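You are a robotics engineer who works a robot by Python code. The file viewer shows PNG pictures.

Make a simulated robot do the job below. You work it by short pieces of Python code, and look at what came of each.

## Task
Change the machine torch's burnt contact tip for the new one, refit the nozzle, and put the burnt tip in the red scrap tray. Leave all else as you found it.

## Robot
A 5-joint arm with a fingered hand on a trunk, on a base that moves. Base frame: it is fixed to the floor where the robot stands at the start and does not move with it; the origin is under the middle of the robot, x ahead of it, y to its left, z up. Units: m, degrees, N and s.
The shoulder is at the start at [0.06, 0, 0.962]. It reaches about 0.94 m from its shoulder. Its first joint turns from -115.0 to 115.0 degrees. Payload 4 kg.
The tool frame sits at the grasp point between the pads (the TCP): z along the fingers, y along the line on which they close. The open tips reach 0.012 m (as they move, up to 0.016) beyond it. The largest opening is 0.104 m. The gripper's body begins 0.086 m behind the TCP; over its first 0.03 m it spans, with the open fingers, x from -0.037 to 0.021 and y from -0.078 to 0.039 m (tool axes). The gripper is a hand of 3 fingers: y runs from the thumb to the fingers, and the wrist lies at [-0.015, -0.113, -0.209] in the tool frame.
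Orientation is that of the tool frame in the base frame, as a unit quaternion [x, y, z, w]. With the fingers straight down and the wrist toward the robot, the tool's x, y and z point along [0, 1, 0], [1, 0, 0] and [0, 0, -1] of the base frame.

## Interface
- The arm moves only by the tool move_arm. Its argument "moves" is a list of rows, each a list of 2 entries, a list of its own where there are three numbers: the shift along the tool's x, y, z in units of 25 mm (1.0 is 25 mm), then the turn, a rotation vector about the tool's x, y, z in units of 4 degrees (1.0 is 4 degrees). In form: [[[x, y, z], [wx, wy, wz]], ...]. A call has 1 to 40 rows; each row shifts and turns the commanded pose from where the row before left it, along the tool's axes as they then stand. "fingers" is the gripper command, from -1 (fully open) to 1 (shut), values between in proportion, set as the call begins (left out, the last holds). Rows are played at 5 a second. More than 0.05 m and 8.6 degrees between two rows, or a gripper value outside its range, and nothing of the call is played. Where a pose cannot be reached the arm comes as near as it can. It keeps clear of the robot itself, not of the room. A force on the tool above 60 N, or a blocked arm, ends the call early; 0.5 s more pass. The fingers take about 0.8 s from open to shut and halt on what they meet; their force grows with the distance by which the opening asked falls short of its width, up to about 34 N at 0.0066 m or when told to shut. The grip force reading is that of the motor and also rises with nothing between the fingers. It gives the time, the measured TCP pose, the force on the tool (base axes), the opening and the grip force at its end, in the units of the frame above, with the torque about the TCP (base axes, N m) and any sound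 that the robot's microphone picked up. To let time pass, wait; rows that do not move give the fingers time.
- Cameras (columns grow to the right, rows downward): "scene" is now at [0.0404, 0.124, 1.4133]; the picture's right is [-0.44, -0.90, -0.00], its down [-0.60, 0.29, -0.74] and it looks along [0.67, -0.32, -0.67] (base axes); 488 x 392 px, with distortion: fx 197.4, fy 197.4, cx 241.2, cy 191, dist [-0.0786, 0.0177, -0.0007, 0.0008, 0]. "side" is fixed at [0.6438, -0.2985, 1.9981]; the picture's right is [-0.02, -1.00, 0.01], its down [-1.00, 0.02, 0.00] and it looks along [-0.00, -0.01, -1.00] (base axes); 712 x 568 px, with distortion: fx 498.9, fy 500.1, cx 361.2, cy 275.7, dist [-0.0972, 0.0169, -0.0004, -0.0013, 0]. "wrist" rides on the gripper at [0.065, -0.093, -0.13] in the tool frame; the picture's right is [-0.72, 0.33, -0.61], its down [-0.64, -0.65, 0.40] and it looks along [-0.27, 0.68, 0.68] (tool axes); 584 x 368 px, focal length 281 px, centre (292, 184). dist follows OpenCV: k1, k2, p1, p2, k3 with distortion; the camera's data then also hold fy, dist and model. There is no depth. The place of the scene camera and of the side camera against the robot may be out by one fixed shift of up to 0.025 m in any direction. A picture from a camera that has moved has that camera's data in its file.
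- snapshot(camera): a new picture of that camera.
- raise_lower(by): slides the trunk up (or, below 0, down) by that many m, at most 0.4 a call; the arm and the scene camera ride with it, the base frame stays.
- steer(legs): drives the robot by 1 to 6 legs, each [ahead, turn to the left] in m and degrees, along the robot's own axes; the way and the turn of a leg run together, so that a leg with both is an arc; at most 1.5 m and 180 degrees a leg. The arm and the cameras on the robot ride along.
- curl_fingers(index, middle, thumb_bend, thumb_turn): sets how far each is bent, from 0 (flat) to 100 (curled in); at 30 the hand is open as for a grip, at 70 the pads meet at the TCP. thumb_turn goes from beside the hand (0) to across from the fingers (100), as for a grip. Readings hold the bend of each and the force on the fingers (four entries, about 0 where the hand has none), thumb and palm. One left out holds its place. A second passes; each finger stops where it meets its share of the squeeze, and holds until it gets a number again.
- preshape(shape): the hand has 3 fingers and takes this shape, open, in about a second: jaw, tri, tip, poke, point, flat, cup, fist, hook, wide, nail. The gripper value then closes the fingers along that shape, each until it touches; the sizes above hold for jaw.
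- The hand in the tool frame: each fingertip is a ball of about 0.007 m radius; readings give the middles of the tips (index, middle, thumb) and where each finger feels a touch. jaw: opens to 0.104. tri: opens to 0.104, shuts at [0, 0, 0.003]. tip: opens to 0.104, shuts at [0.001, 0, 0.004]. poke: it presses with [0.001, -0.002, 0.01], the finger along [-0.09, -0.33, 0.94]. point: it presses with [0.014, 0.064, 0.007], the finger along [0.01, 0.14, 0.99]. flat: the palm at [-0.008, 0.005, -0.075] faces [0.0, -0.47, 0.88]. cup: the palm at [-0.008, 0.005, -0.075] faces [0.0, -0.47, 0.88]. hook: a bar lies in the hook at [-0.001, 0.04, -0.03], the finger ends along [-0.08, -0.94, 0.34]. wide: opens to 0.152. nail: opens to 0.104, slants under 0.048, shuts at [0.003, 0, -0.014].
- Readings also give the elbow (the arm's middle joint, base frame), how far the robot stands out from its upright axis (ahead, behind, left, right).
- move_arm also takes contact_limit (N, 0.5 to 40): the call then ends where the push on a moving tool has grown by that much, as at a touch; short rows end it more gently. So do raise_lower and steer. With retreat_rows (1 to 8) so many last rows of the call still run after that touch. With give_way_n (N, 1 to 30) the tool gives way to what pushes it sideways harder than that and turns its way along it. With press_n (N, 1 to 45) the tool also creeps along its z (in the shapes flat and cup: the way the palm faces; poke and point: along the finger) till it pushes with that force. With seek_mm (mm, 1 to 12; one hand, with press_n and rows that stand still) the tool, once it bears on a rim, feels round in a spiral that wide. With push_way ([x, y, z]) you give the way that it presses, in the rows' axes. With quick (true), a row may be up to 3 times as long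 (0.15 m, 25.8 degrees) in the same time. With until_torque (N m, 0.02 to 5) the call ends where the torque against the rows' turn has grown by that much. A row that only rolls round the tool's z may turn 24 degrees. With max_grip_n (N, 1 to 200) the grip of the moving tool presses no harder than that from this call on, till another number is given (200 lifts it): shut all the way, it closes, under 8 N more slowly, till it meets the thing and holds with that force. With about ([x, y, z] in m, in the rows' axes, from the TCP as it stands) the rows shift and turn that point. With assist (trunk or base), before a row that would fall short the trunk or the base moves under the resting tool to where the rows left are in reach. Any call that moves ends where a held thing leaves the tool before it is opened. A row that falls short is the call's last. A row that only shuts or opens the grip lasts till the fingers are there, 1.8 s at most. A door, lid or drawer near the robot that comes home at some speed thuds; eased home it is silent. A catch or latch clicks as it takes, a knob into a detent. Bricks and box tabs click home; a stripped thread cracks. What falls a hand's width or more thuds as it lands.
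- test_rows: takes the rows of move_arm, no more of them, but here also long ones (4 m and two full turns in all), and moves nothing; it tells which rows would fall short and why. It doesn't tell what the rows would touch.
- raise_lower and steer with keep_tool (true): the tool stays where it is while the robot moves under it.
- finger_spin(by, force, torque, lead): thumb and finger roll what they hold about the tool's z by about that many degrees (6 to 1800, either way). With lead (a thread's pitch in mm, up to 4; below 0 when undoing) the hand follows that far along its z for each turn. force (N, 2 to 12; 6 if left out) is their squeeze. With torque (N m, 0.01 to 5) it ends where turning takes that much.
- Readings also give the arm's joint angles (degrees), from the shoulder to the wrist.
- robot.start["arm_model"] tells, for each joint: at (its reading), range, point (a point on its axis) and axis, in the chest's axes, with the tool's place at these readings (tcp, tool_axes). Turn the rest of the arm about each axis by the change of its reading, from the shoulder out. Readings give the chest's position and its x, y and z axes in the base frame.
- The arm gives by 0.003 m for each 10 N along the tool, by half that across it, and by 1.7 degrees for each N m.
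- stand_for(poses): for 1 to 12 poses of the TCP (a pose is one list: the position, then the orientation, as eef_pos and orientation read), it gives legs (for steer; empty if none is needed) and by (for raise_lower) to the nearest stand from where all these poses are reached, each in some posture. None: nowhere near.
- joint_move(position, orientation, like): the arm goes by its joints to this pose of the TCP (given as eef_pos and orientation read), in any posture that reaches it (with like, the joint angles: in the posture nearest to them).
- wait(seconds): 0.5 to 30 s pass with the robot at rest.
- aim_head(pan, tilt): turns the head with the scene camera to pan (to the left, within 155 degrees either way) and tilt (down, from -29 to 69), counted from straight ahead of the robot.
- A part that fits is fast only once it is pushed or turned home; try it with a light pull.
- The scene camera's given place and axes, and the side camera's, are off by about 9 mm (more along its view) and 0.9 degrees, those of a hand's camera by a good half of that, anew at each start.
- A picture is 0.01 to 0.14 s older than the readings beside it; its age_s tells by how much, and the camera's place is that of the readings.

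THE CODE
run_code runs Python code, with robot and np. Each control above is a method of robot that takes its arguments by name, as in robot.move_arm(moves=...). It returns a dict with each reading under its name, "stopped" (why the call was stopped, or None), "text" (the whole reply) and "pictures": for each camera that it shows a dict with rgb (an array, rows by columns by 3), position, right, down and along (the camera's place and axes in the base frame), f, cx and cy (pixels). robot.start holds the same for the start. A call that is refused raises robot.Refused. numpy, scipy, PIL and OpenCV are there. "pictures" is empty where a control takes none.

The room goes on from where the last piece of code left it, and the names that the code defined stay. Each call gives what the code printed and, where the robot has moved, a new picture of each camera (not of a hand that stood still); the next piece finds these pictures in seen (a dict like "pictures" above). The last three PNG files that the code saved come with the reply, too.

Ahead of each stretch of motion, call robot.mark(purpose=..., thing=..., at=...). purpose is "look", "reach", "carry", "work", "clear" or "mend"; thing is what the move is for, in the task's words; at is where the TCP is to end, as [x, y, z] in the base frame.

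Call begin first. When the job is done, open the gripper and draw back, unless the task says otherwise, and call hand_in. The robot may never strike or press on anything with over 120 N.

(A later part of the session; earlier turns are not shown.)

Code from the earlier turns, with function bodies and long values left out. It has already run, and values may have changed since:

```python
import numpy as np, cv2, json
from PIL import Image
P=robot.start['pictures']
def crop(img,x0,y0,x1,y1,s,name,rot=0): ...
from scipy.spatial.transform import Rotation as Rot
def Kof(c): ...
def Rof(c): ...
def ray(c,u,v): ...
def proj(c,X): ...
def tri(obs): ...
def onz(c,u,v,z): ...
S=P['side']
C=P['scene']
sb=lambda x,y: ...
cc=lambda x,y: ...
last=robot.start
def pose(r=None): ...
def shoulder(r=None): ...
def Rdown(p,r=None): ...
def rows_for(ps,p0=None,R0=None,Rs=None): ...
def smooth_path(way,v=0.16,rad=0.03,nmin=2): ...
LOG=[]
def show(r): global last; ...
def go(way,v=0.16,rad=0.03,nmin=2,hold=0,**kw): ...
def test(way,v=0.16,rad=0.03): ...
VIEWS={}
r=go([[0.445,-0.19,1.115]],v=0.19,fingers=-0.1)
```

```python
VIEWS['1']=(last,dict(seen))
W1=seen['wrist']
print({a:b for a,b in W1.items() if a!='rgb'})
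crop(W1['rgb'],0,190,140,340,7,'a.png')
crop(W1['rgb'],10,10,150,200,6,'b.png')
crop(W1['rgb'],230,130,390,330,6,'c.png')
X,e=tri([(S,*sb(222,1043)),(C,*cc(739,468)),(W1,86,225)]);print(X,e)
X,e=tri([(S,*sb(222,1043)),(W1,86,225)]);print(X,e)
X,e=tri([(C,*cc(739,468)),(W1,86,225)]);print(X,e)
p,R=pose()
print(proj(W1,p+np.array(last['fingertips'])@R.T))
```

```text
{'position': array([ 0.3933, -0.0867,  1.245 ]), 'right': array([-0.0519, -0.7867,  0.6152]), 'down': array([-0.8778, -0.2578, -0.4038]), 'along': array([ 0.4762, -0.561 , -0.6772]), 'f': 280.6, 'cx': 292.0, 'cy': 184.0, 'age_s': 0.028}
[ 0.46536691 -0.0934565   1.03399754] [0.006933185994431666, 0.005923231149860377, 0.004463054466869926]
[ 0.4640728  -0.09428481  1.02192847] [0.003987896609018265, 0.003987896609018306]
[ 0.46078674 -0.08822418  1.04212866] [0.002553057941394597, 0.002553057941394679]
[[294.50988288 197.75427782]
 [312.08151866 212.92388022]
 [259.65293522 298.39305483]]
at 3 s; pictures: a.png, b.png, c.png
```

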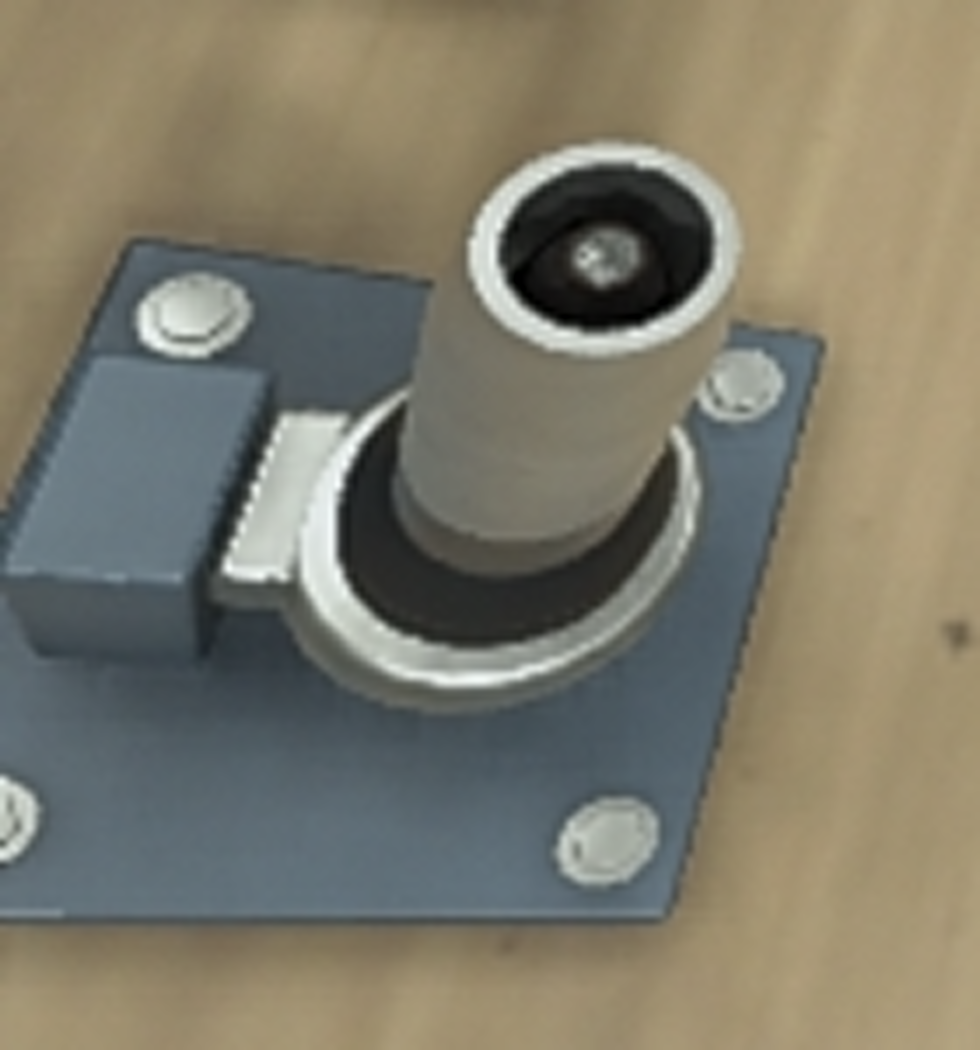

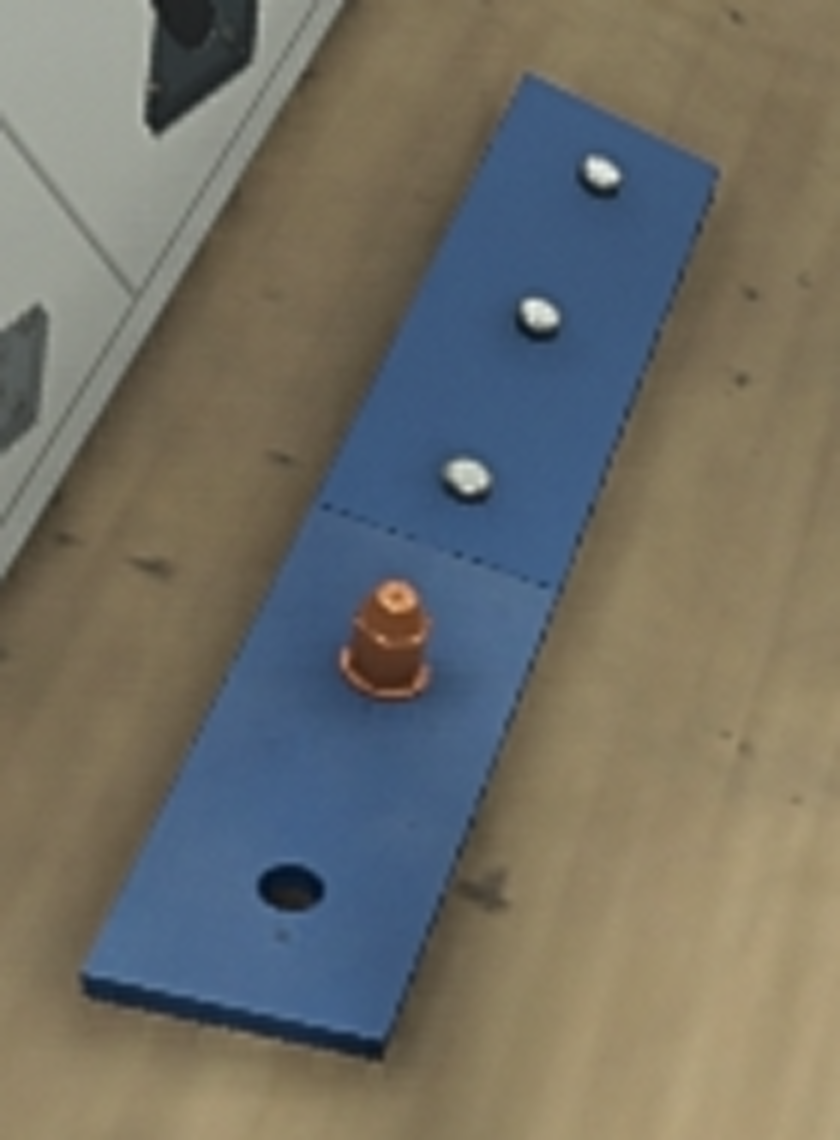

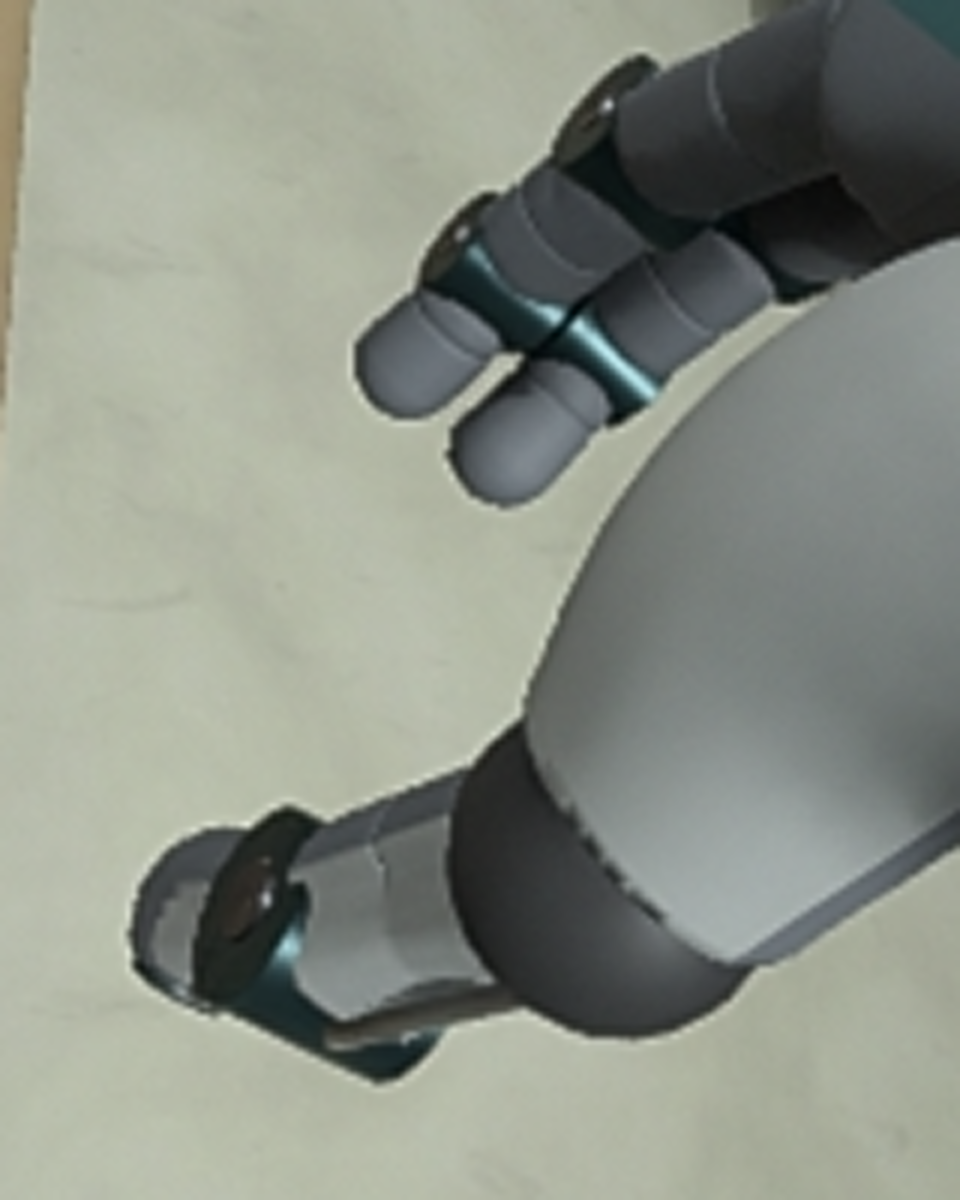

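```python
from scipy.optimize import least_squares
def U(x0,y0,s): return lambda x,y:(x0+(x+.5)/s-.5,y0+(y+.5)/s-.5)
OBS=[]  # (view,cam,name,u,v,sigma)
def add(view,cam,f,d,sig=0.5):
    for k,v in d.items(): OBS.append((view,cam,k,*f(*v),sig))
add('1','wrist',U(0,190,7),dict(noztop=(605,248),boltNL=(195,308),boltNR=(742,385),boltSR=(607,843),plateNL=(131,240),plateNR=(825,337),plateSR=(668,916)))
add('1','wrist',U(10,10,6),dict(rackNL=(527,72),rackNR=(720,171),rackSL=(82,973),rackSR=(383,1042),hole=(291,887),peg1=(467,476),peg2=(539,313),peg3=(600,172),newtop=(396,595)))
add('0','side',U(235,325,14),dict(noztop=(273,613),boltNL=(205,175),boltNR=(660,175),boltSR=(666,634),plateNL=(140,103),plateNR=(735,103),plateSR=(738,700),plateSL=(143,697)),0.4)
add('0','side',sb,dict(hole=(190,667),peg1=(187,406),peg2=(187,275),peg3=(187,146),newtop=(175,537),rackSL=(137,732),rackSR=(245,732),rackNL=(137,86),rackNR=(244,85)),0.4)
add('0','scene',U(215,165,14),dict(noztop=(395,185),boltNL=(158,692),boltSR=(545,812),plateSL=(250,972),plateSR=(608,836),plateNL=(100,690)),0.5)
add('0','scene',cc,dict(hole=(579,580),peg1=(524,470),peg2=(501,429),peg3=(479,387),newtop=(547,495),rackSL=(560,624),rackSR=(629,600),rackNL=(443,380),rackNR=(498,368)),0.6)
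TOOLOBS=[] # (view, tool point, u,v,sigma)
f=U(230,130,6);ft=last['fingertips']
for t,uv,s in zip(ft,[(412,360),(507,448),(208,915)],[1.2,1.2,3]): TOOLOBS.append(('1',np.array(t),*f(*uv),s))
def nomT():
    ts=[];Rs=[]
    for k,(r,pp) in VIEWS.items():
        if 'wrist' in pp:
            p,R=pose(r);ts.append(R.T@(pp['wrist']['position']-p));Rs.append(R.T@Rof(pp['wrist']))
    return np.mean(ts,0),Rot.from_matrix(np.array(Rs)).mean().as_matrix(),np.std(ts,0)
print(nomT())
def corr(c,x):
    R=Rof(c);c2=dict(c);R2=R@Rot.from_rotvec(x[3:]).as_matrix()
    c2['position']=np.array(c['position'])+R@x[:3];c2['right'],c2['down'],c2['along']=R2.T
    return c2
def fproj(c,X):
    Xc=(np.array(X)-c['position'])@np.array([c['right'],c['down'],c['along']]).T
    x,y=Xc[...,0]/Xc[...,2],Xc[...,1]/Xc[...,2]
    if 'dist' in c:
        k1,k2,p1,p2,k3=c['dist'];r2=x*x+y*y;g=1+k1*r2+k2*r2*r2
        x,y=x*g+2*p1*x*y+p2*(r2+2*x*x),y*g+p1*(r2+2*y*y)+2*p2*x*y
    return np.stack([c['f']*x+c['cx'],c.get('fy',c['f'])*y+c['cy']],-1)
LEVEL=[['plateNL','plateNR','plateSR','plateSL'],['boltNL','boltNR','boltSR','boltSL'],['rackNL','rackNR','rackSL','rackSR','hole'],['peg1','peg2','peg3']]
VERT=[]; KNOWN=[]
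CAL={k:np.zeros(6) for k in ['wrist','side','scene']};PT={}
def BA(verbose=True):
    global CAL,PT,VC
    names=sorted({o[2] for o in OBS});cams=['wrist','side','scene']
    wv=sorted({o[0] for o in OBS if o[1]=='wrist'})
    tn,Rn,_=nomT();tc=dict(position=tn,right=Rn[:,0],down=Rn[:,1],along=Rn[:,2],f=280.6,cx=292.,cy=184.)
    x0=[CAL[c] for c in cams]+[np.zeros(6) for v in wv]
    for n in names:
        if n in PT: x0.append(PT[n])
        else:
            ob=[(corr(VIEWS[o[0]][1][o[1]],CAL[o[1]]),o[3],o[4]) for o in OBS if o[2]==n]
            x0.append(tri(ob)[0] if len(ob)>1 else onz(*ob[0],0.9))
    x0=np.concatenate(x0);k0=18+6*len(wv)
    def res(x,det=False):
        cal={c:x[6*i:6*i+6] for i,c in enumerate(cams)};vc={v:x[18+6*i:24+6*i] for i,v in enumerate(wv)}
        pt={n:x[k0+3*i:k0+3*i+3] for i,n in enumerate(names)};out=[];cache={};dd=[]
        for v,c,n,u,w,s in OBS:
            if (v,c) not in cache: cache[v,c]=corr(VIEWS[v][1][c],cal[c]+(vc[v] if c=='wrist' else 0))
            e=fproj(cache[v,c],pt[n])-(u,w);out.append(e/s);dd.append((v,c,n,e))
        t2=corr(tc,cal['wrist'])
        for v,t,u,w,s in TOOLOBS:
            e=fproj(t2,t)-(u,w);out.append(e/s);dd.append((v,'tool',str(t),e))
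        for c,st,sr in [('wrist',.005,.5),('side',.016,.9),('scene',.016,.9)]:
            out+= [cal[c][:3]/st,np.degrees(cal[c][3:])/sr]
        for v in wv: out+=[vc[v][:3]/0.0003,np.degrees(vc[v][3:])/0.05]
        for g in LEVEL:
            z=np.array([pt[n][2] for n in g if n in pt]);out.append((z-z.mean())/0.0003)
        for g in VERT:
            z=np.array([pt[n][:2] for n in g if n in pt]);out.append(((z-z.mean(0))/0.0002).ravel())
        for n,a,val,s in KNOWN: out.append([(pt[n]@np.array(a)-val)/s])
        if det: return cal,vc,pt,dd
        return np.concatenate(out)
    sol=least_squares(res,x0,x_scale=0.01,loss='soft_l1',f_scale=2)
    CAL,VC,PT,dd=res(sol.x,True)
    sd=np.sqrt(np.diag(np.linalg.inv(sol.jac.T@sol.jac)))
    print('cost',sol.cost,'n',len(sol.fun)-len(x0))
    for i,c in enumerate(cams): print(c,(CAL[c][:3]*1000).round(1),np.degrees(CAL[c][3:]).round(2),'sd',(sd[6*i:6*i+3]*1000).round(1))
    if verbose:
        for i,n in enumerate(names): print(n,PT[n].round(4),(sd[k0+3*i:k0+3*i+3]*1000).round(1))
    for v,c,n,e in dd:
        if np.linalg.norm(e)>1.2: print('  res',v,c,n,e.round(1))
BA()
```

```text
(array([ 0.06583565, -0.09418711, -0.13145359]), array([[-0.7188278 , -0.64141759, -0.26808594],
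       [ 0.32597315, -0.65159644,  0.68495518],
       [-0.61402614,  0.404976  ,  0.67747054]]), array([0.00038186, 0.00136402, 0.00016508]))
cost 5.892887914553861 n 66
wrist [-1.   3.5 -4.7] [-0.26 -0.25 -0.02] sd [1.4 1.3 3.7]
side [-6.7 -1.1 -4.4] [ 0.34  0.03 -0.01] sd [ 8.3 10.7 14.1]
scene [-1.4 17.8 13. ] [-0.8   0.15 -0.41] sd [5.8 7.1 9.4]
boltNL [ 0.5066 -0.0385  0.8122] [3.4 3.2 9.4]
boltNR [ 0.5046 -0.1171  0.8122] [3.3 3.3 9.4]
boltSR [ 0.4258 -0.1155  0.8122] [2.5 3.3 9.4]
hole [ 0.6115 -0.0379  0.8142] [5.  3.3 9.2]
newtop [ 0.6726 -0.039   0.8471] [6.  3.3 8.6]
noztop [ 0.4654 -0.0876  1.0041] [2.5 2.5 6.2]
peg1 [ 0.7352 -0.0398  0.8194] [7.1 3.6 9.1]
peg2 [ 0.7974 -0.0408  0.8194] [8.2 3.8 9.1]
peg3 [ 0.8589 -0.0416  0.8194] [9.4 4.  9.1]
plateNL [ 0.518  -0.0268  0.8081] [3.6 3.2 9.5]
plateNR [ 0.5166 -0.1291  0.8081] [3.5 3.4 9.5]
plateSL [ 0.416  -0.0249  0.8081] [2.8 3.3 9.5]
plateSR [ 0.4145 -0.1274  0.8081] [2.4 3.4 9.5]
rackNL [ 0.8896 -0.0168  0.8142] [10.   4.2  9.2]
rackNR [ 0.8885 -0.068   0.8142] [10.   4.1  9.2]
rackSL [ 0.5808 -0.0121  0.8142] [4.5 3.3 9.2]
rackSR [ 0.5797 -0.0631  0.8142] [4.4 3.2 9.2]
  res 1 tool [ 0.0003 -0.0363  0.0032] [0.3 1.9]
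at 3 s; pictures: none, as the robot has not moved
```

```python
def snap(key,cams=('wrist',)):
    pp={}
    for c in cams:
        s=robot.snapshot(camera=c);pp[c]=s['pictures'][c]
    VIEWS[key]=(s if 'eef_pos' in s else last,pp)
    return pp
r=go([[0.465,-0.087,1.085],[0.465,-0.087,1.045]],v=0.13)
s=robot.snapshot(camera='wrist');print(s['text']);print({a:b for a,b in s['pictures']['wrist'].items() if a!='rgb'})
```

```text
t 5.0 pos [ 0.4649 -0.0871  1.0475] tilt [ 0.07 -0.09] F [0.6, 0.8, -0.1] T [0.0, 0.02, 0.0] open 0.0567 grip 0.1 stop None
   tips [[0.0062, 0.0362, 0.0042], [-0.0112, 0.0362, 0.004], [0.0003, -0.0363, 0.0032]] ff [0.0, 0.0, 0.1, 0.1, 0.1, 0.1] q [14.1, -15.4, 0.0, 118.4, 0.0, 39.9, 0.0] chest [-0.0003, -0.0002, 0.9624]
    ["joints allow a turn about the tool's z of: [0.0, 0.0]"]
taken
{'position': array([ 0.39  , -0.    ,  1.1782]), 'right': array([ 0.1405, -0.7763,  0.6146]), 'down': array([-0.7883, -0.4632, -0.4049]), 'along': array([ 0.599 , -0.4277, -0.6771]), 'f': 280.6, 'cx': 292.0, 'cy': 184.0, 'age_s': 0.028}
at 5 s; pictures: scene, wrist, side
```

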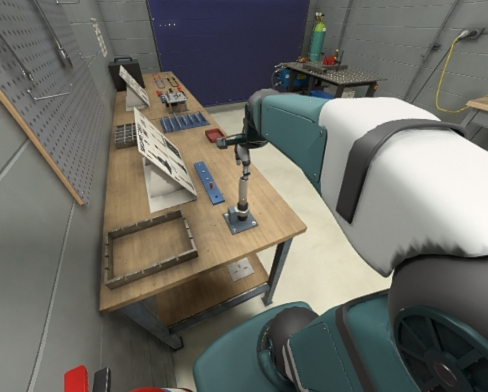

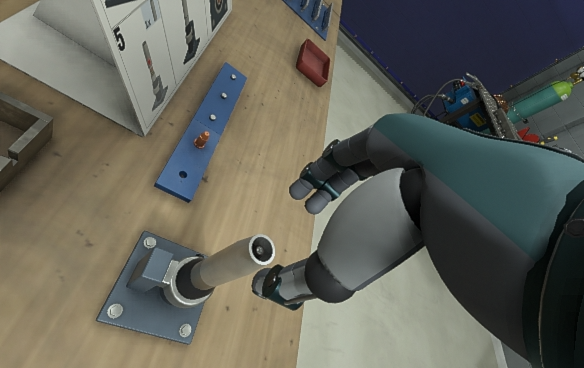

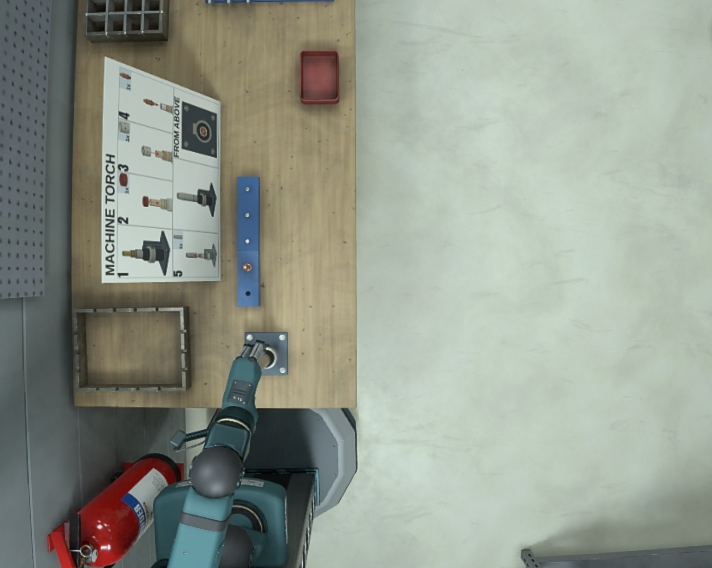

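```python
VIEWS['2']=(last,dict(seen));W2=seen['wrist']
crop(W2['rgb'],90,220,290,355,7,'a.png')
crop(W2['rgb'],140,55,260,210,7,'b.png')
c2=corr(W2,CAL['wrist'])
for n in PT: print(n,fproj(c2,PT[n]).round(1))
for k,(r,pp) in VIEWS.items():
    p,R=pose(r);print(k,R.T@(pp['wrist']['position']-p),np.degrees(Rot.from_matrix((R.T@Rof(pp['wrist']))@nomT()[1].T).as_rotvec()))
AM=robot.start['arm_model']
def FK(r):
    q=r['joint angles'];T=np.eye(4)
    for i in range(7):
        a=np.array(AM['axis'][i]);
        if np.linalg.norm(a)<.5: continue
        Ri=Rot.from_rotvec(a/np.linalg.norm(a)*np.radians(q[i]-AM['at'][i])).as_matrix();pt=np.array(AM['point'][i])
        Ti=np.eye(4);Ti[:3,:3]=Ri;Ti[:3,3]=pt-Ri@pt;T=T@Ti
    A=np.array(r['chest axes']).T
    return np.array(r['chest position'])+A@(T[:3,:3]@AM['tcp']+T[:3,3]),A@T[:3,:3]@np.array(AM['tool_axes']).T
for k,(r,pp) in VIEWS.items():
    p,R=FK(r);print(k,p.round(4),r['eef_pos'],(R.T@(pp['wrist']['position']-p)).round(4))
```

```text
boltNL [146.6 241. ]
boltNR [205.1 264.5]
boltSR [181.5 329.6]
hole [179.7 173.5]
newtop [203.7 132.6]
noztop [255.8 248.4]
peg1 [209.9 116.1]
peg2 [221.3  94.2]
peg3 [230.9  75.4]
plateNL [140.3 229.8]
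plateNR [214.6 259.7]
plateSL [ 91.5 318.9]
plateSR [186.3 343. ]
rackNL [223.   60.7]
rackNR [244.8  77.1]
rackSL [152.4 182. ]
rackSR [188.1 199.5]
0 [ 0.06545379 -0.09555112 -0.13128851] [ 0.02469553 -0.0138691   0.01661219]
1 [ 0.06621752 -0.09282309 -0.13161867] [-0.06898722 -0.01134126 -0.06362592]
2 [ 0.06613521 -0.09360853 -0.13092933] [0.04429167 0.02521037 0.04701372]
0 [ 0.2961 -0.5773  1.2032] [0.2962, -0.5778, 1.2031] [ 0.0656 -0.0949 -0.1312]
1 [ 0.4435 -0.1897  1.1147] [0.4435, -0.1891, 1.1134] [ 0.0669 -0.0929 -0.1304]
2 [ 0.4646 -0.0863  1.0473] [0.4649, -0.0871, 1.0475] [ 0.0655 -0.0932 -0.1311]
at 5 s; pictures: a.png, b.png
```

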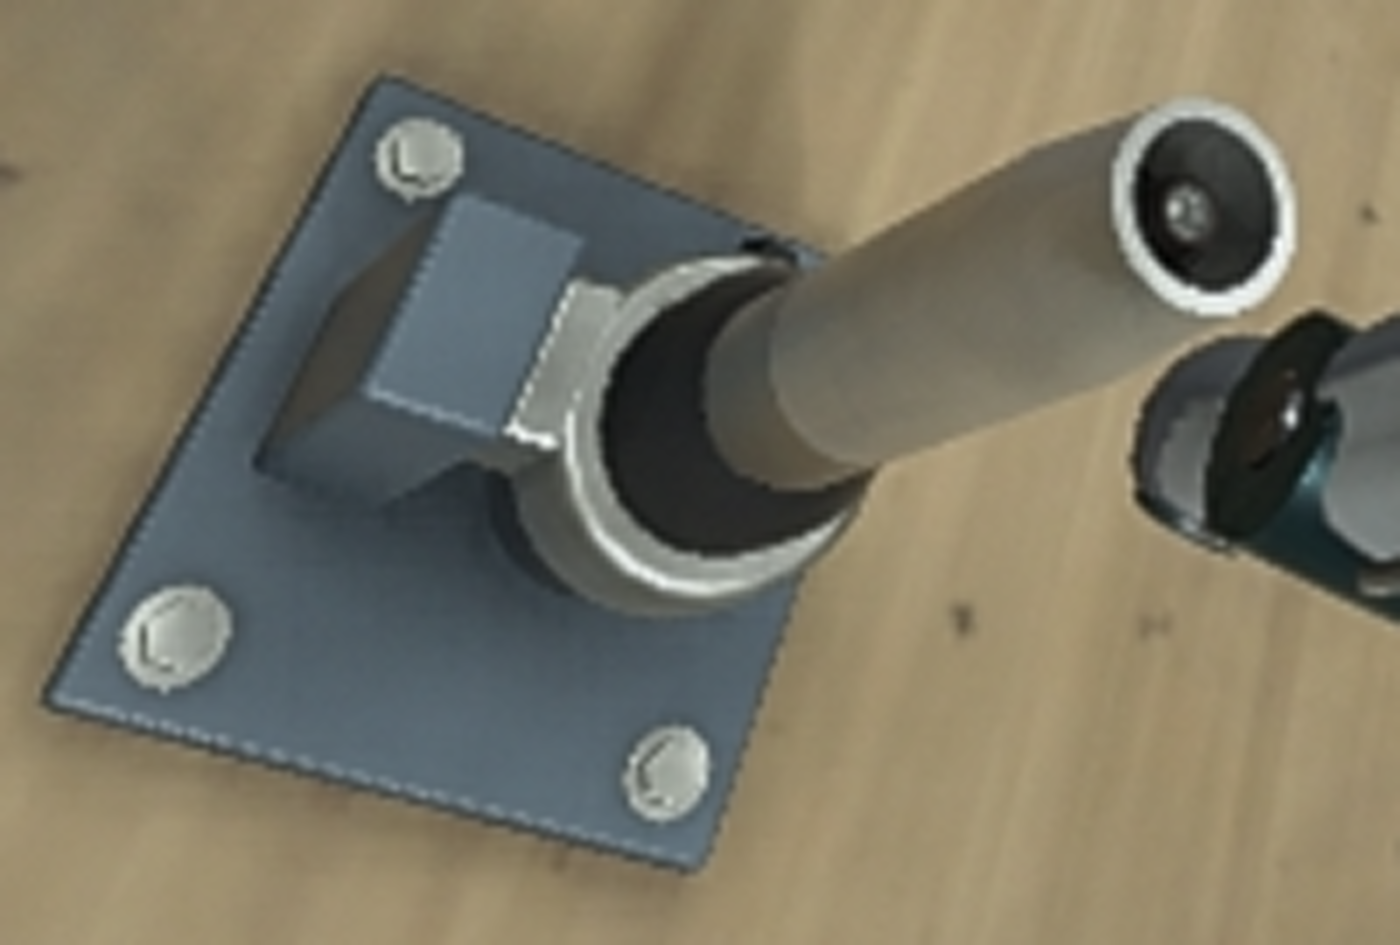

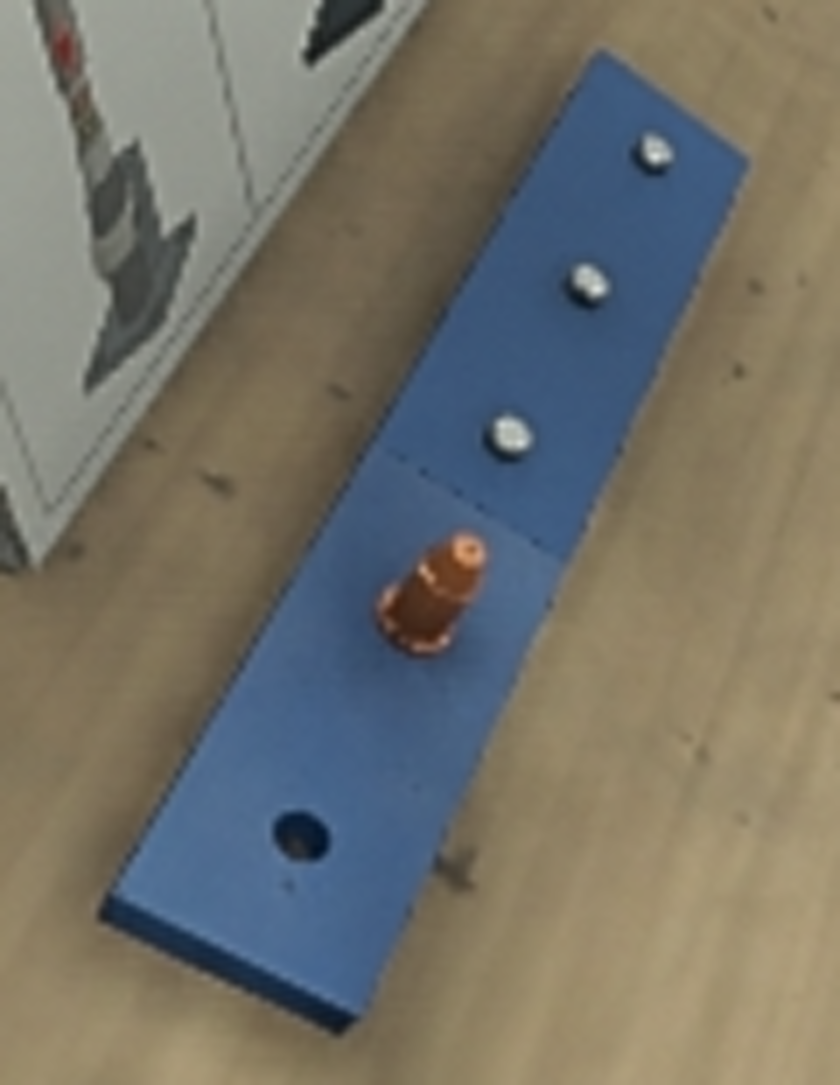

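```python
add('2','wrist',U(90,220,7),dict(noztop=(1204,207),boltNL=(423,155),boltSL=(180,635),boltSR=(671,771),plateNL=(387,76),plateSL=(52,695),plateSR=(703,866),postNL=(456,194),postNR=(585,238),postSL=(364,391),postSR=(500,437),oldtop=(1188,210)))
add('1','wrist',U(0,190,7),dict(postNL=(92,357),postNR=(272,370),postSR=(183,580),postSL=(5,572),oldtop=(606,256)))
add('2','wrist',U(140,55,7),dict(rackNL=(601,48),rackNR=(752,160),rackSL=(110,895),rackSR=(360,1014),hole=(301,836),peg1=(511,433),peg2=(589,282),peg3=(654,149),newtop=(469,550)))
LEVEL.append(['postNL','postNR','postSL','postSR']);VERT.append(['noztop','oldtop'])
import inspect
VS=[0.0006,0.05]
def BA(verbose=True):
    global CAL,PT,VC
    names=sorted({o[2] for o in OBS});cams=['wrist','side','scene']
    wv=sorted({o[0] for o in OBS if o[1]=='wrist'})
    tn,Rn,_=nomT();tc=dict(position=tn,right=Rn[:,0],down=Rn[:,1],along=Rn[:,2],f=280.6,cx=292.,cy=184.)
    x0=[CAL[c] for c in cams]+[np.zeros(6) for v in wv]
    for n in names:
        if n in PT: x0.append(PT[n])
        else:
            ob=[(corr(VIEWS[o[0]][1][o[1]],CAL[o[1]]),o[3],o[4]) for o in OBS if o[2]==n]
            x0.append(tri(ob)[0] if len(ob)>1 else onz(*ob[0],0.82))
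    x0=np.concatenate(x0);k0=18+6*len(wv)
    def res(x,det=False):
        cal={c:x[6*i:6*i+6] for i,c in enumerate(cams)};vc={v:x[18+6*i:24+6*i] for i,v in enumerate(wv)}
        pt={n:x[k0+3*i:k0+3*i+3] for i,n in enumerate(names)};out=[];cache={};dd=[]
        for v,c,n,u,w,s in OBS:
            if (v,c) not in cache: cache[v,c]=corr(VIEWS[v][1][c],cal[c]+(vc[v] if c=='wrist' else 0))
            e=fproj(cache[v,c],pt[n])-(u,w);out.append(e/s);dd.append((v,c,n,e))
        t2=corr(tc,cal['wrist'])
        for v,t,u,w,s in TOOLOBS:
            e=fproj(t2,t)-(u,w);out.append(e/s);dd.append((v,'tool',str(t),e))
        for c,st,sr in [('wrist',.004,.4),('side',.016,.9),('scene',.016,.9)]:
            out+= [cal[c][:3]/st,np.degrees(cal[c][3:])/sr]
        for v in wv: out+=[vc[v][:3]/VS[0],np.degrees(vc[v][3:])/VS[1]]
        for g in LEVEL:
            z=np.array([pt[n][2] for n in g if n in pt]);out.append((z-z.mean())/0.0003)
        for g in VERT:
            z=np.array([pt[n][:2] for n in g if n in pt]);out.append(((z-z.mean(0))/0.0002).ravel())
        for n,a,val,s in KNOWN: out.append([(pt[n]@np.array(a)-val)/s])
        if det: return cal,vc,pt,dd
        return np.concatenate(out)
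    sol=least_squares(res,x0,x_scale=0.01,loss='soft_l1',f_scale=2)
    CAL,VC,PT,dd=res(sol.x,True)
    sd=np.sqrt(np.diag(np.linalg.inv(sol.jac.T@sol.jac)))
    print('cost',sol.cost,'n',len(sol.fun)-len(x0))
    for i,c in enumerate(cams): print(c,(CAL[c][:3]*1000).round(1),np.degrees(CAL[c][3:]).round(2),'sd',(sd[6*i:6*i+3]*1000).round(1))
    for i,n in enumerate(names):
        if verbose is True or (verbose and n in verbose): print(n,PT[n].round(4),(sd[k0+3*i:k0+3*i+3]*1000).round(1))
    for v,c,n,e in dd:
        if np.linalg.norm(e)>1.2: print('  res',v,c,n,e.round(1))
BA()
def cam(v,c='wrist'): return corr(VIEWS[v][1][c],CAL[c]+(VC.get(v,0) if c=='wrist' else 0))
def overlay(c,circles,box,s,name,pts=()):
    x0,y0,x1,y1=box
    im=cv2.resize(c['rgb'][y0:y1,x0:x1],None,fx=s,fy=s,interpolation=cv2.INTER_CUBIC)
    t=np.linspace(0,2*np.pi,40)
    for ctr,rad,*col in circles:
        X=np.array(ctr)+rad*np.c_[np.cos(t),np.sin(t),0*t]
        uv=(fproj(c,X)-(x0,y0)+.5)*s-.5
        cv2.polylines(im,[np.round(uv*16).astype(np.int32)],True,col[0] if col else (0,255,0),1,cv2.LINE_AA,4)
    for X in pts:
        uv=(fproj(c,X)-(x0,y0)+.5)*s-.5;cv2.drawMarker(im,tuple(int(a) for a in np.round(uv)),(255,0,0),cv2.MARKER_CROSS,10,1)
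    Image.fromarray(im).save(name)
N=PT['noztop']
overlay(cam('2'),[(N,0.011),(N,0.008),(N-[0,0,.015],.0125),(N-[0,0,.08],.0125),(N-[0,0,.105],.012)],(160,220,290,320),9,'a.png')
```

```text
cost 12.52827719630334 n 109
wrist [-1.3  3.4 -3.9] [-0.29 -0.12  0.03] sd [0.9 1.1 3.1]
side [-11.9   5.2  16. ] [0.32 0.09 0.11] sd [6.8 6.9 8.6]
scene [-0.3 13.6 26.9] [-0.71  0.22 -0.42] sd [5.1 5.  6.4]
boltNL [ 0.504  -0.0414  0.8242] [2.8 2.  5.1]
boltNR [ 0.5022 -0.1177  0.8242] [2.7 2.3 5.1]
boltSL [ 0.4272 -0.04    0.8242] [2.3 2.  5.1]
boltSR [ 0.4257 -0.1161  0.8242] [2.2 2.2 5.1]
hole [ 0.6062 -0.041   0.8258] [3.5 2.2 4.9]
newtop [ 0.6657 -0.0421  0.8577] [4.1 2.3 4.7]
noztop [ 0.464  -0.0887  1.0104] [2.1 1.9 3.3]
oldtop [ 0.4641 -0.0888  1.0075] [2.1 2.  3.3]
peg1 [ 0.7266 -0.0431  0.831 ] [4.7 2.6 4.9]
peg2 [ 0.787  -0.0442  0.831 ] [5.3 2.8 4.9]
peg3 [ 0.8469 -0.045   0.831 ] [6.  3.  4.9]
plateNL [ 0.5151 -0.0304  0.8209] [2.9 2.  5.1]
plateNR [ 0.5137 -0.1294  0.8209] [2.8 2.4 5.1]
plateSL [ 0.4166 -0.0286  0.8209] [2.2 2.  5.1]
plateSR [ 0.4145 -0.1275  0.8209] [2.1 2.3 5.1]
postNL [ 0.4789 -0.0398  0.8879] [2.5 1.9 4.4]
postNR [ 0.4795 -0.0581  0.8879] [2.4 2.  4.4]
postSL [ 0.4512 -0.0401  0.8878] [2.3 1.9 4.4]
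postSR [ 0.4511 -0.0576  0.8879] [2.2 1.9 4.4]
rackNL [ 0.8767 -0.0212  0.8259] [6.4 3.1 4.9]
rackNR [ 0.8757 -0.0709  0.8258] [6.3 3.2 4.9]
rackSL [ 0.5764 -0.0158  0.8258] [3.3 2.1 4.9]
rackSR [ 0.5755 -0.0652  0.8258] [3.2 2.2 4.9]
  res 1 tool [ 0.0003 -0.0363  0.0032] [0.3 2.7]
at 5 s; pictures: a.png
```

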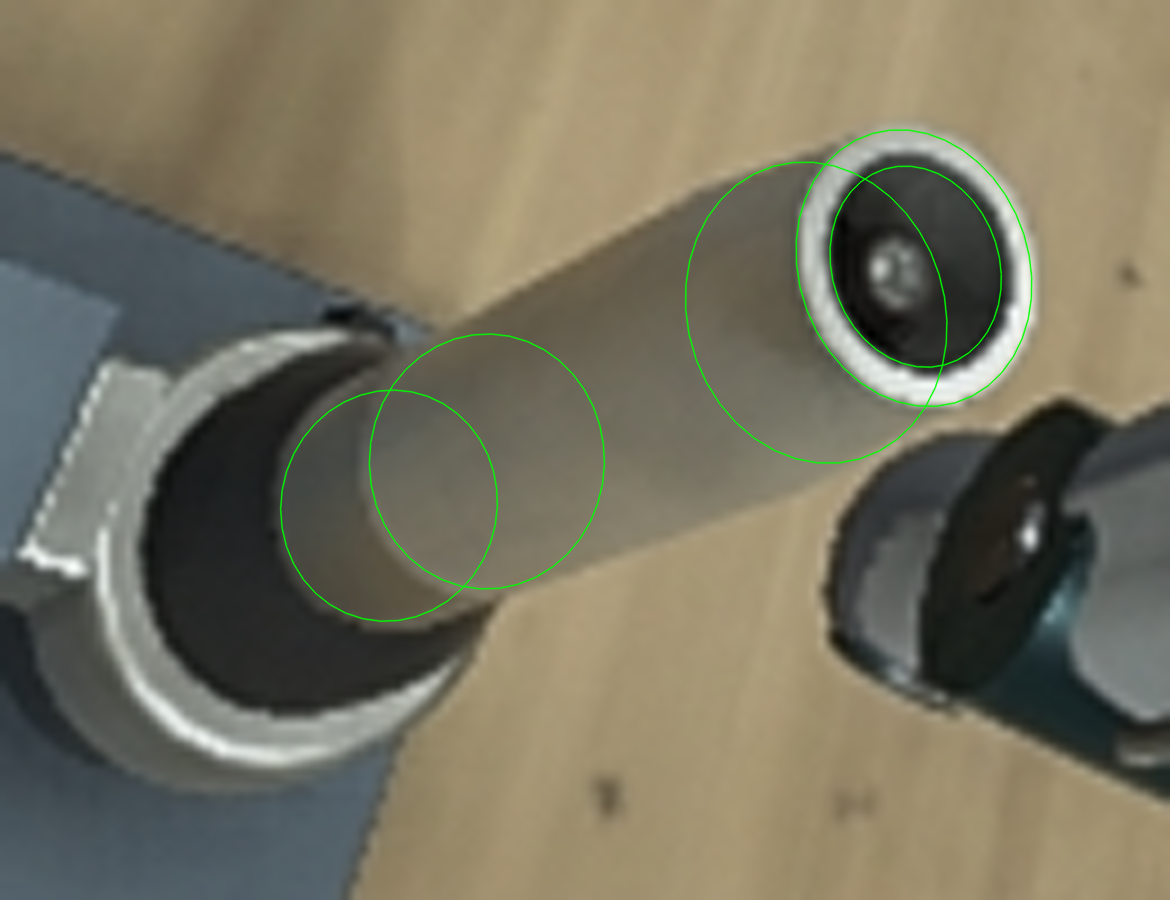

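```python
robot.mark(purpose="reach",thing="nozzle",at=[0.4635,-0.0865,0.983])
r=go([[0.4635,-0.0865,0.983]],v=0.08)
snap('3');VIEWS['3']=(last,VIEWS['3'][1])
Z=[[0,0,0],[0,0,0]]
r=show(robot.move_arm(moves=[Z]*4,fingers=1,max_grip_n=25))
print(r['text'])
snap('4')
crop(VIEWS['4'][1]['wrist']['rgb'],150,120,400,340,5,'a.png')
```

```text
t 6.6 pos [ 0.4655 -0.0855  0.9816] tilt [0. 0.] F [0.3, -0.1, -0.3] T [-0.03, 0.02, 0.03] open 0.0567 grip 0.0 stop None
   tips [[0.0062, 0.0362, 0.0042], [-0.0112, 0.0362, 0.004], [0.0003, -0.0363, 0.0032]] ff [0.0, 0.0, 0.1, 0.1, 0.1, 0.0] q [14.1, -12.7, 0.0, 126.8, 0.0, 28.8, 0.0] chest [-0.0002, -0.0002, 0.9624]
    ["joints allow a turn about the tool's z of: [0.0, 0.0]"]
t 9.5 pos [ 0.4655 -0.0861  0.9825] tilt [ 0.07 -0.09] F [1.6, 2.4, 0.3] T [0.02, -0.02, 0.06] open 0.0141 grip 25.4 stop None
   tips [[0.006, 0.0106, 0.0044], [-0.0114, 0.0079, 0.0038], [-0.0018, -0.0228, 0.0024]] ff [14.8, 7.7, 0.1, 0.1, 17.9, 0.0] q [14.1, -12.8, 0.0, 126.9, 0.0, 28.7, 0.0] chest [-0.0001, -0.0001, 0.9624]
    ['mean force: [0.39, 0.48, 0.12]', 'touch: [[0.0047, 0.0063, 0.0033], [-0.0088, 0.0052, 0.0047], [-0.0016, -0.0183, 0.003]]', "joints allow a turn about the tool's z of: [0.0, 0.0]"]
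clock: 9.5
eef_pos: [0.4655, -0.0861, 0.9825]
orientation: [0.788, 0.615, 0.0, 0.001]
wrist_force: [1.6, 2.4, 0.3]
mean force: [0.39, 0.48, 0.12]
ft_torque: [0.02, -0.02, 0.06]
opening: 0.0141
grip_force: 25.4
shape: jaw
bend: [67.0, 69.0, 58.0, 100.0]
finger forces: [14.8, 7.7, 0.1, 0.1, 17.9, 0.0]
fingertips: [[0.006, 0.0106, 0.0044], [-0.0114, 0.0079, 0.0038], [-0.0018, -0.0228, 0.0024]]
touch: [[0.0047, 0.0063, 0.0033], [-0.0088, 0.0052, 0.0047], [-0.0016, -0.0183, 0.003]]
joint angles: [14.1, -12.8, 0.0, 126.9, 0.0, 28.7, 0.0]
elbow: [0.0231, 0.0109, 1.3019]
joints allow a turn about the tool's z of: [0.0, 0.0]
trunk travel left (down, up): [-0.475, 0.515]
robot x, y, heading: [-0.0002, -0.0024, -0.2]
stands out: [0.514, 0.286, 0.326, 0.326]
chest position: [-0.0001, -0.0001, 0.9624]
chest axes: [[1.0, 0.0002, -0.0001], [-0.0002, 1.0, -0.0003], [0.0001, 0.0003, 1.0]]
head pan, tilt: [-25.9, 42.1]
at 10 s; pictures: scene, wrist, side, a.png
```

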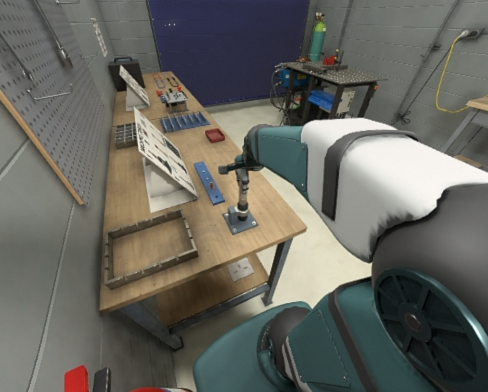

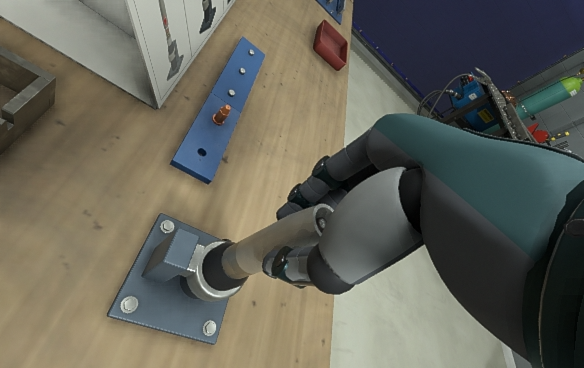

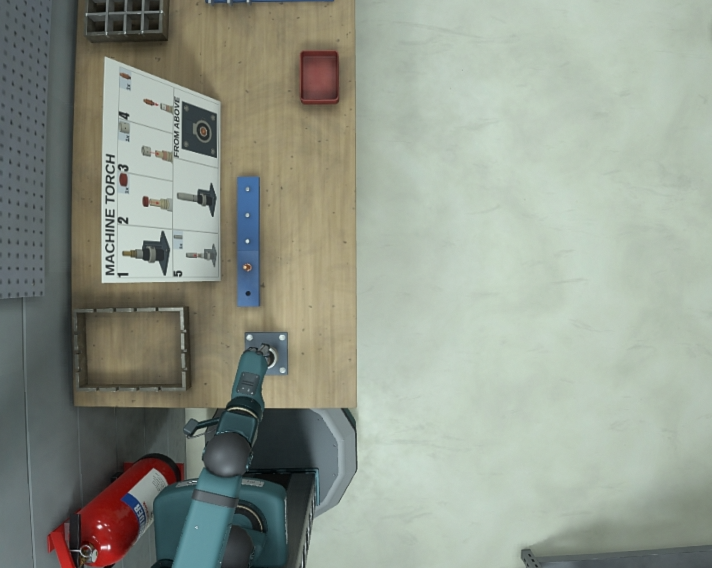

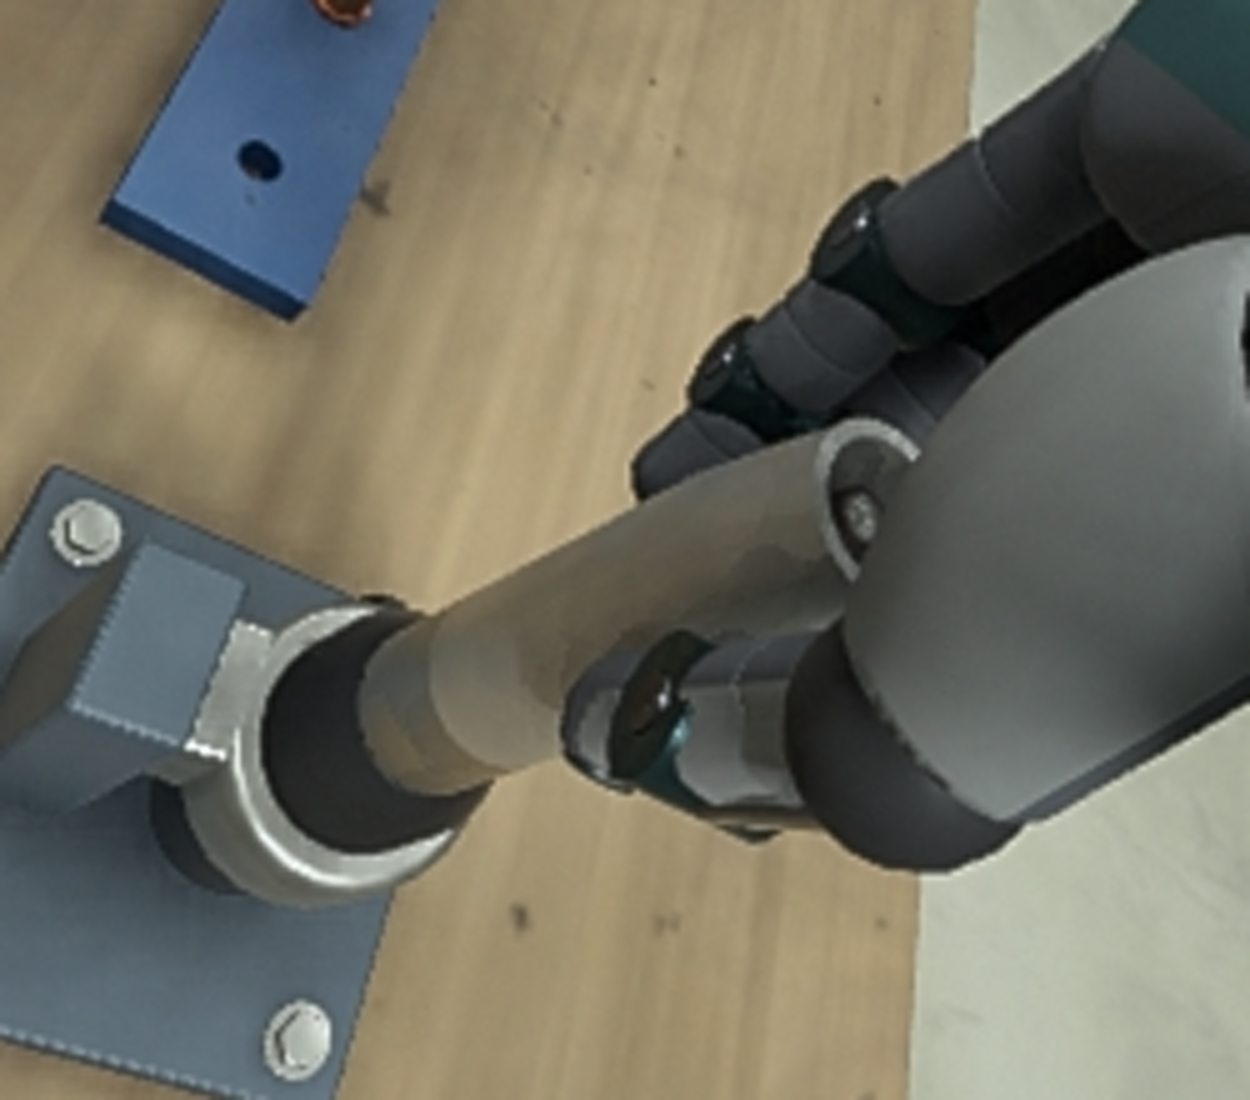

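```python
def circ3(T):
    T=np.array(T)[:,:2];A=2*(T[1:]-T[0]);b=(T[1:]**2).sum(1)-(T[0]**2).sum();c=np.linalg.solve(A,b);return c,np.linalg.norm(T[0]-c)
print(circ3(last['touch']),circ3(last['fingertips']))
G1=last
robot.mark(purpose="work",thing="nozzle",at=[0.4655,-0.086,1.08])
up=lambda mm:[[0,0,-mm/25],[0,0,0]]
r=show(robot.move_arm(moves=[up(1.5)]*4+[up(2.5)]*4,contact_limit=20))
snap('5')
crop(VIEWS['5'][1]['wrist']['rgb'],150,120,400,340,5,'a.png')
```

```text
(array([-0.00114891, -0.00530882]), np.float64(0.012999013754156012)) (array([-0.00040903, -0.00551406]), np.float64(0.01734181458268716))
t 11.6 pos [ 0.4656 -0.0864  0.9978] tilt [ 0.07 -0.09] F [-1.1, 0.4, -1.5] T [0.0, -0.01, 0.0] open 0.0131 grip 17.9 stop None
   tips [[0.0016, 0.0107, 0.004], [-0.0116, 0.0089, 0.0036], [-0.0001, -0.0228, 0.0034]] ff [17.9, 12.8, 0.0, 0.0, 21.2, 0.0] q [14.1, -13.6, 0.0, 124.9, 0.0, 31.5, 0.0] chest [-0.0002, -0.0002, 0.9625]
    ['touch: [[0.0004, 0.0069, 0.0043], [-0.01, 0.0066, 0.0041], [-0.0011, -0.0189, 0.0029]]', "joints allow a turn about the tool's z of: [0.0, 0.0]", 'heard: pop']
at 12 s; pictures: scene, wrist, side, a.png
```

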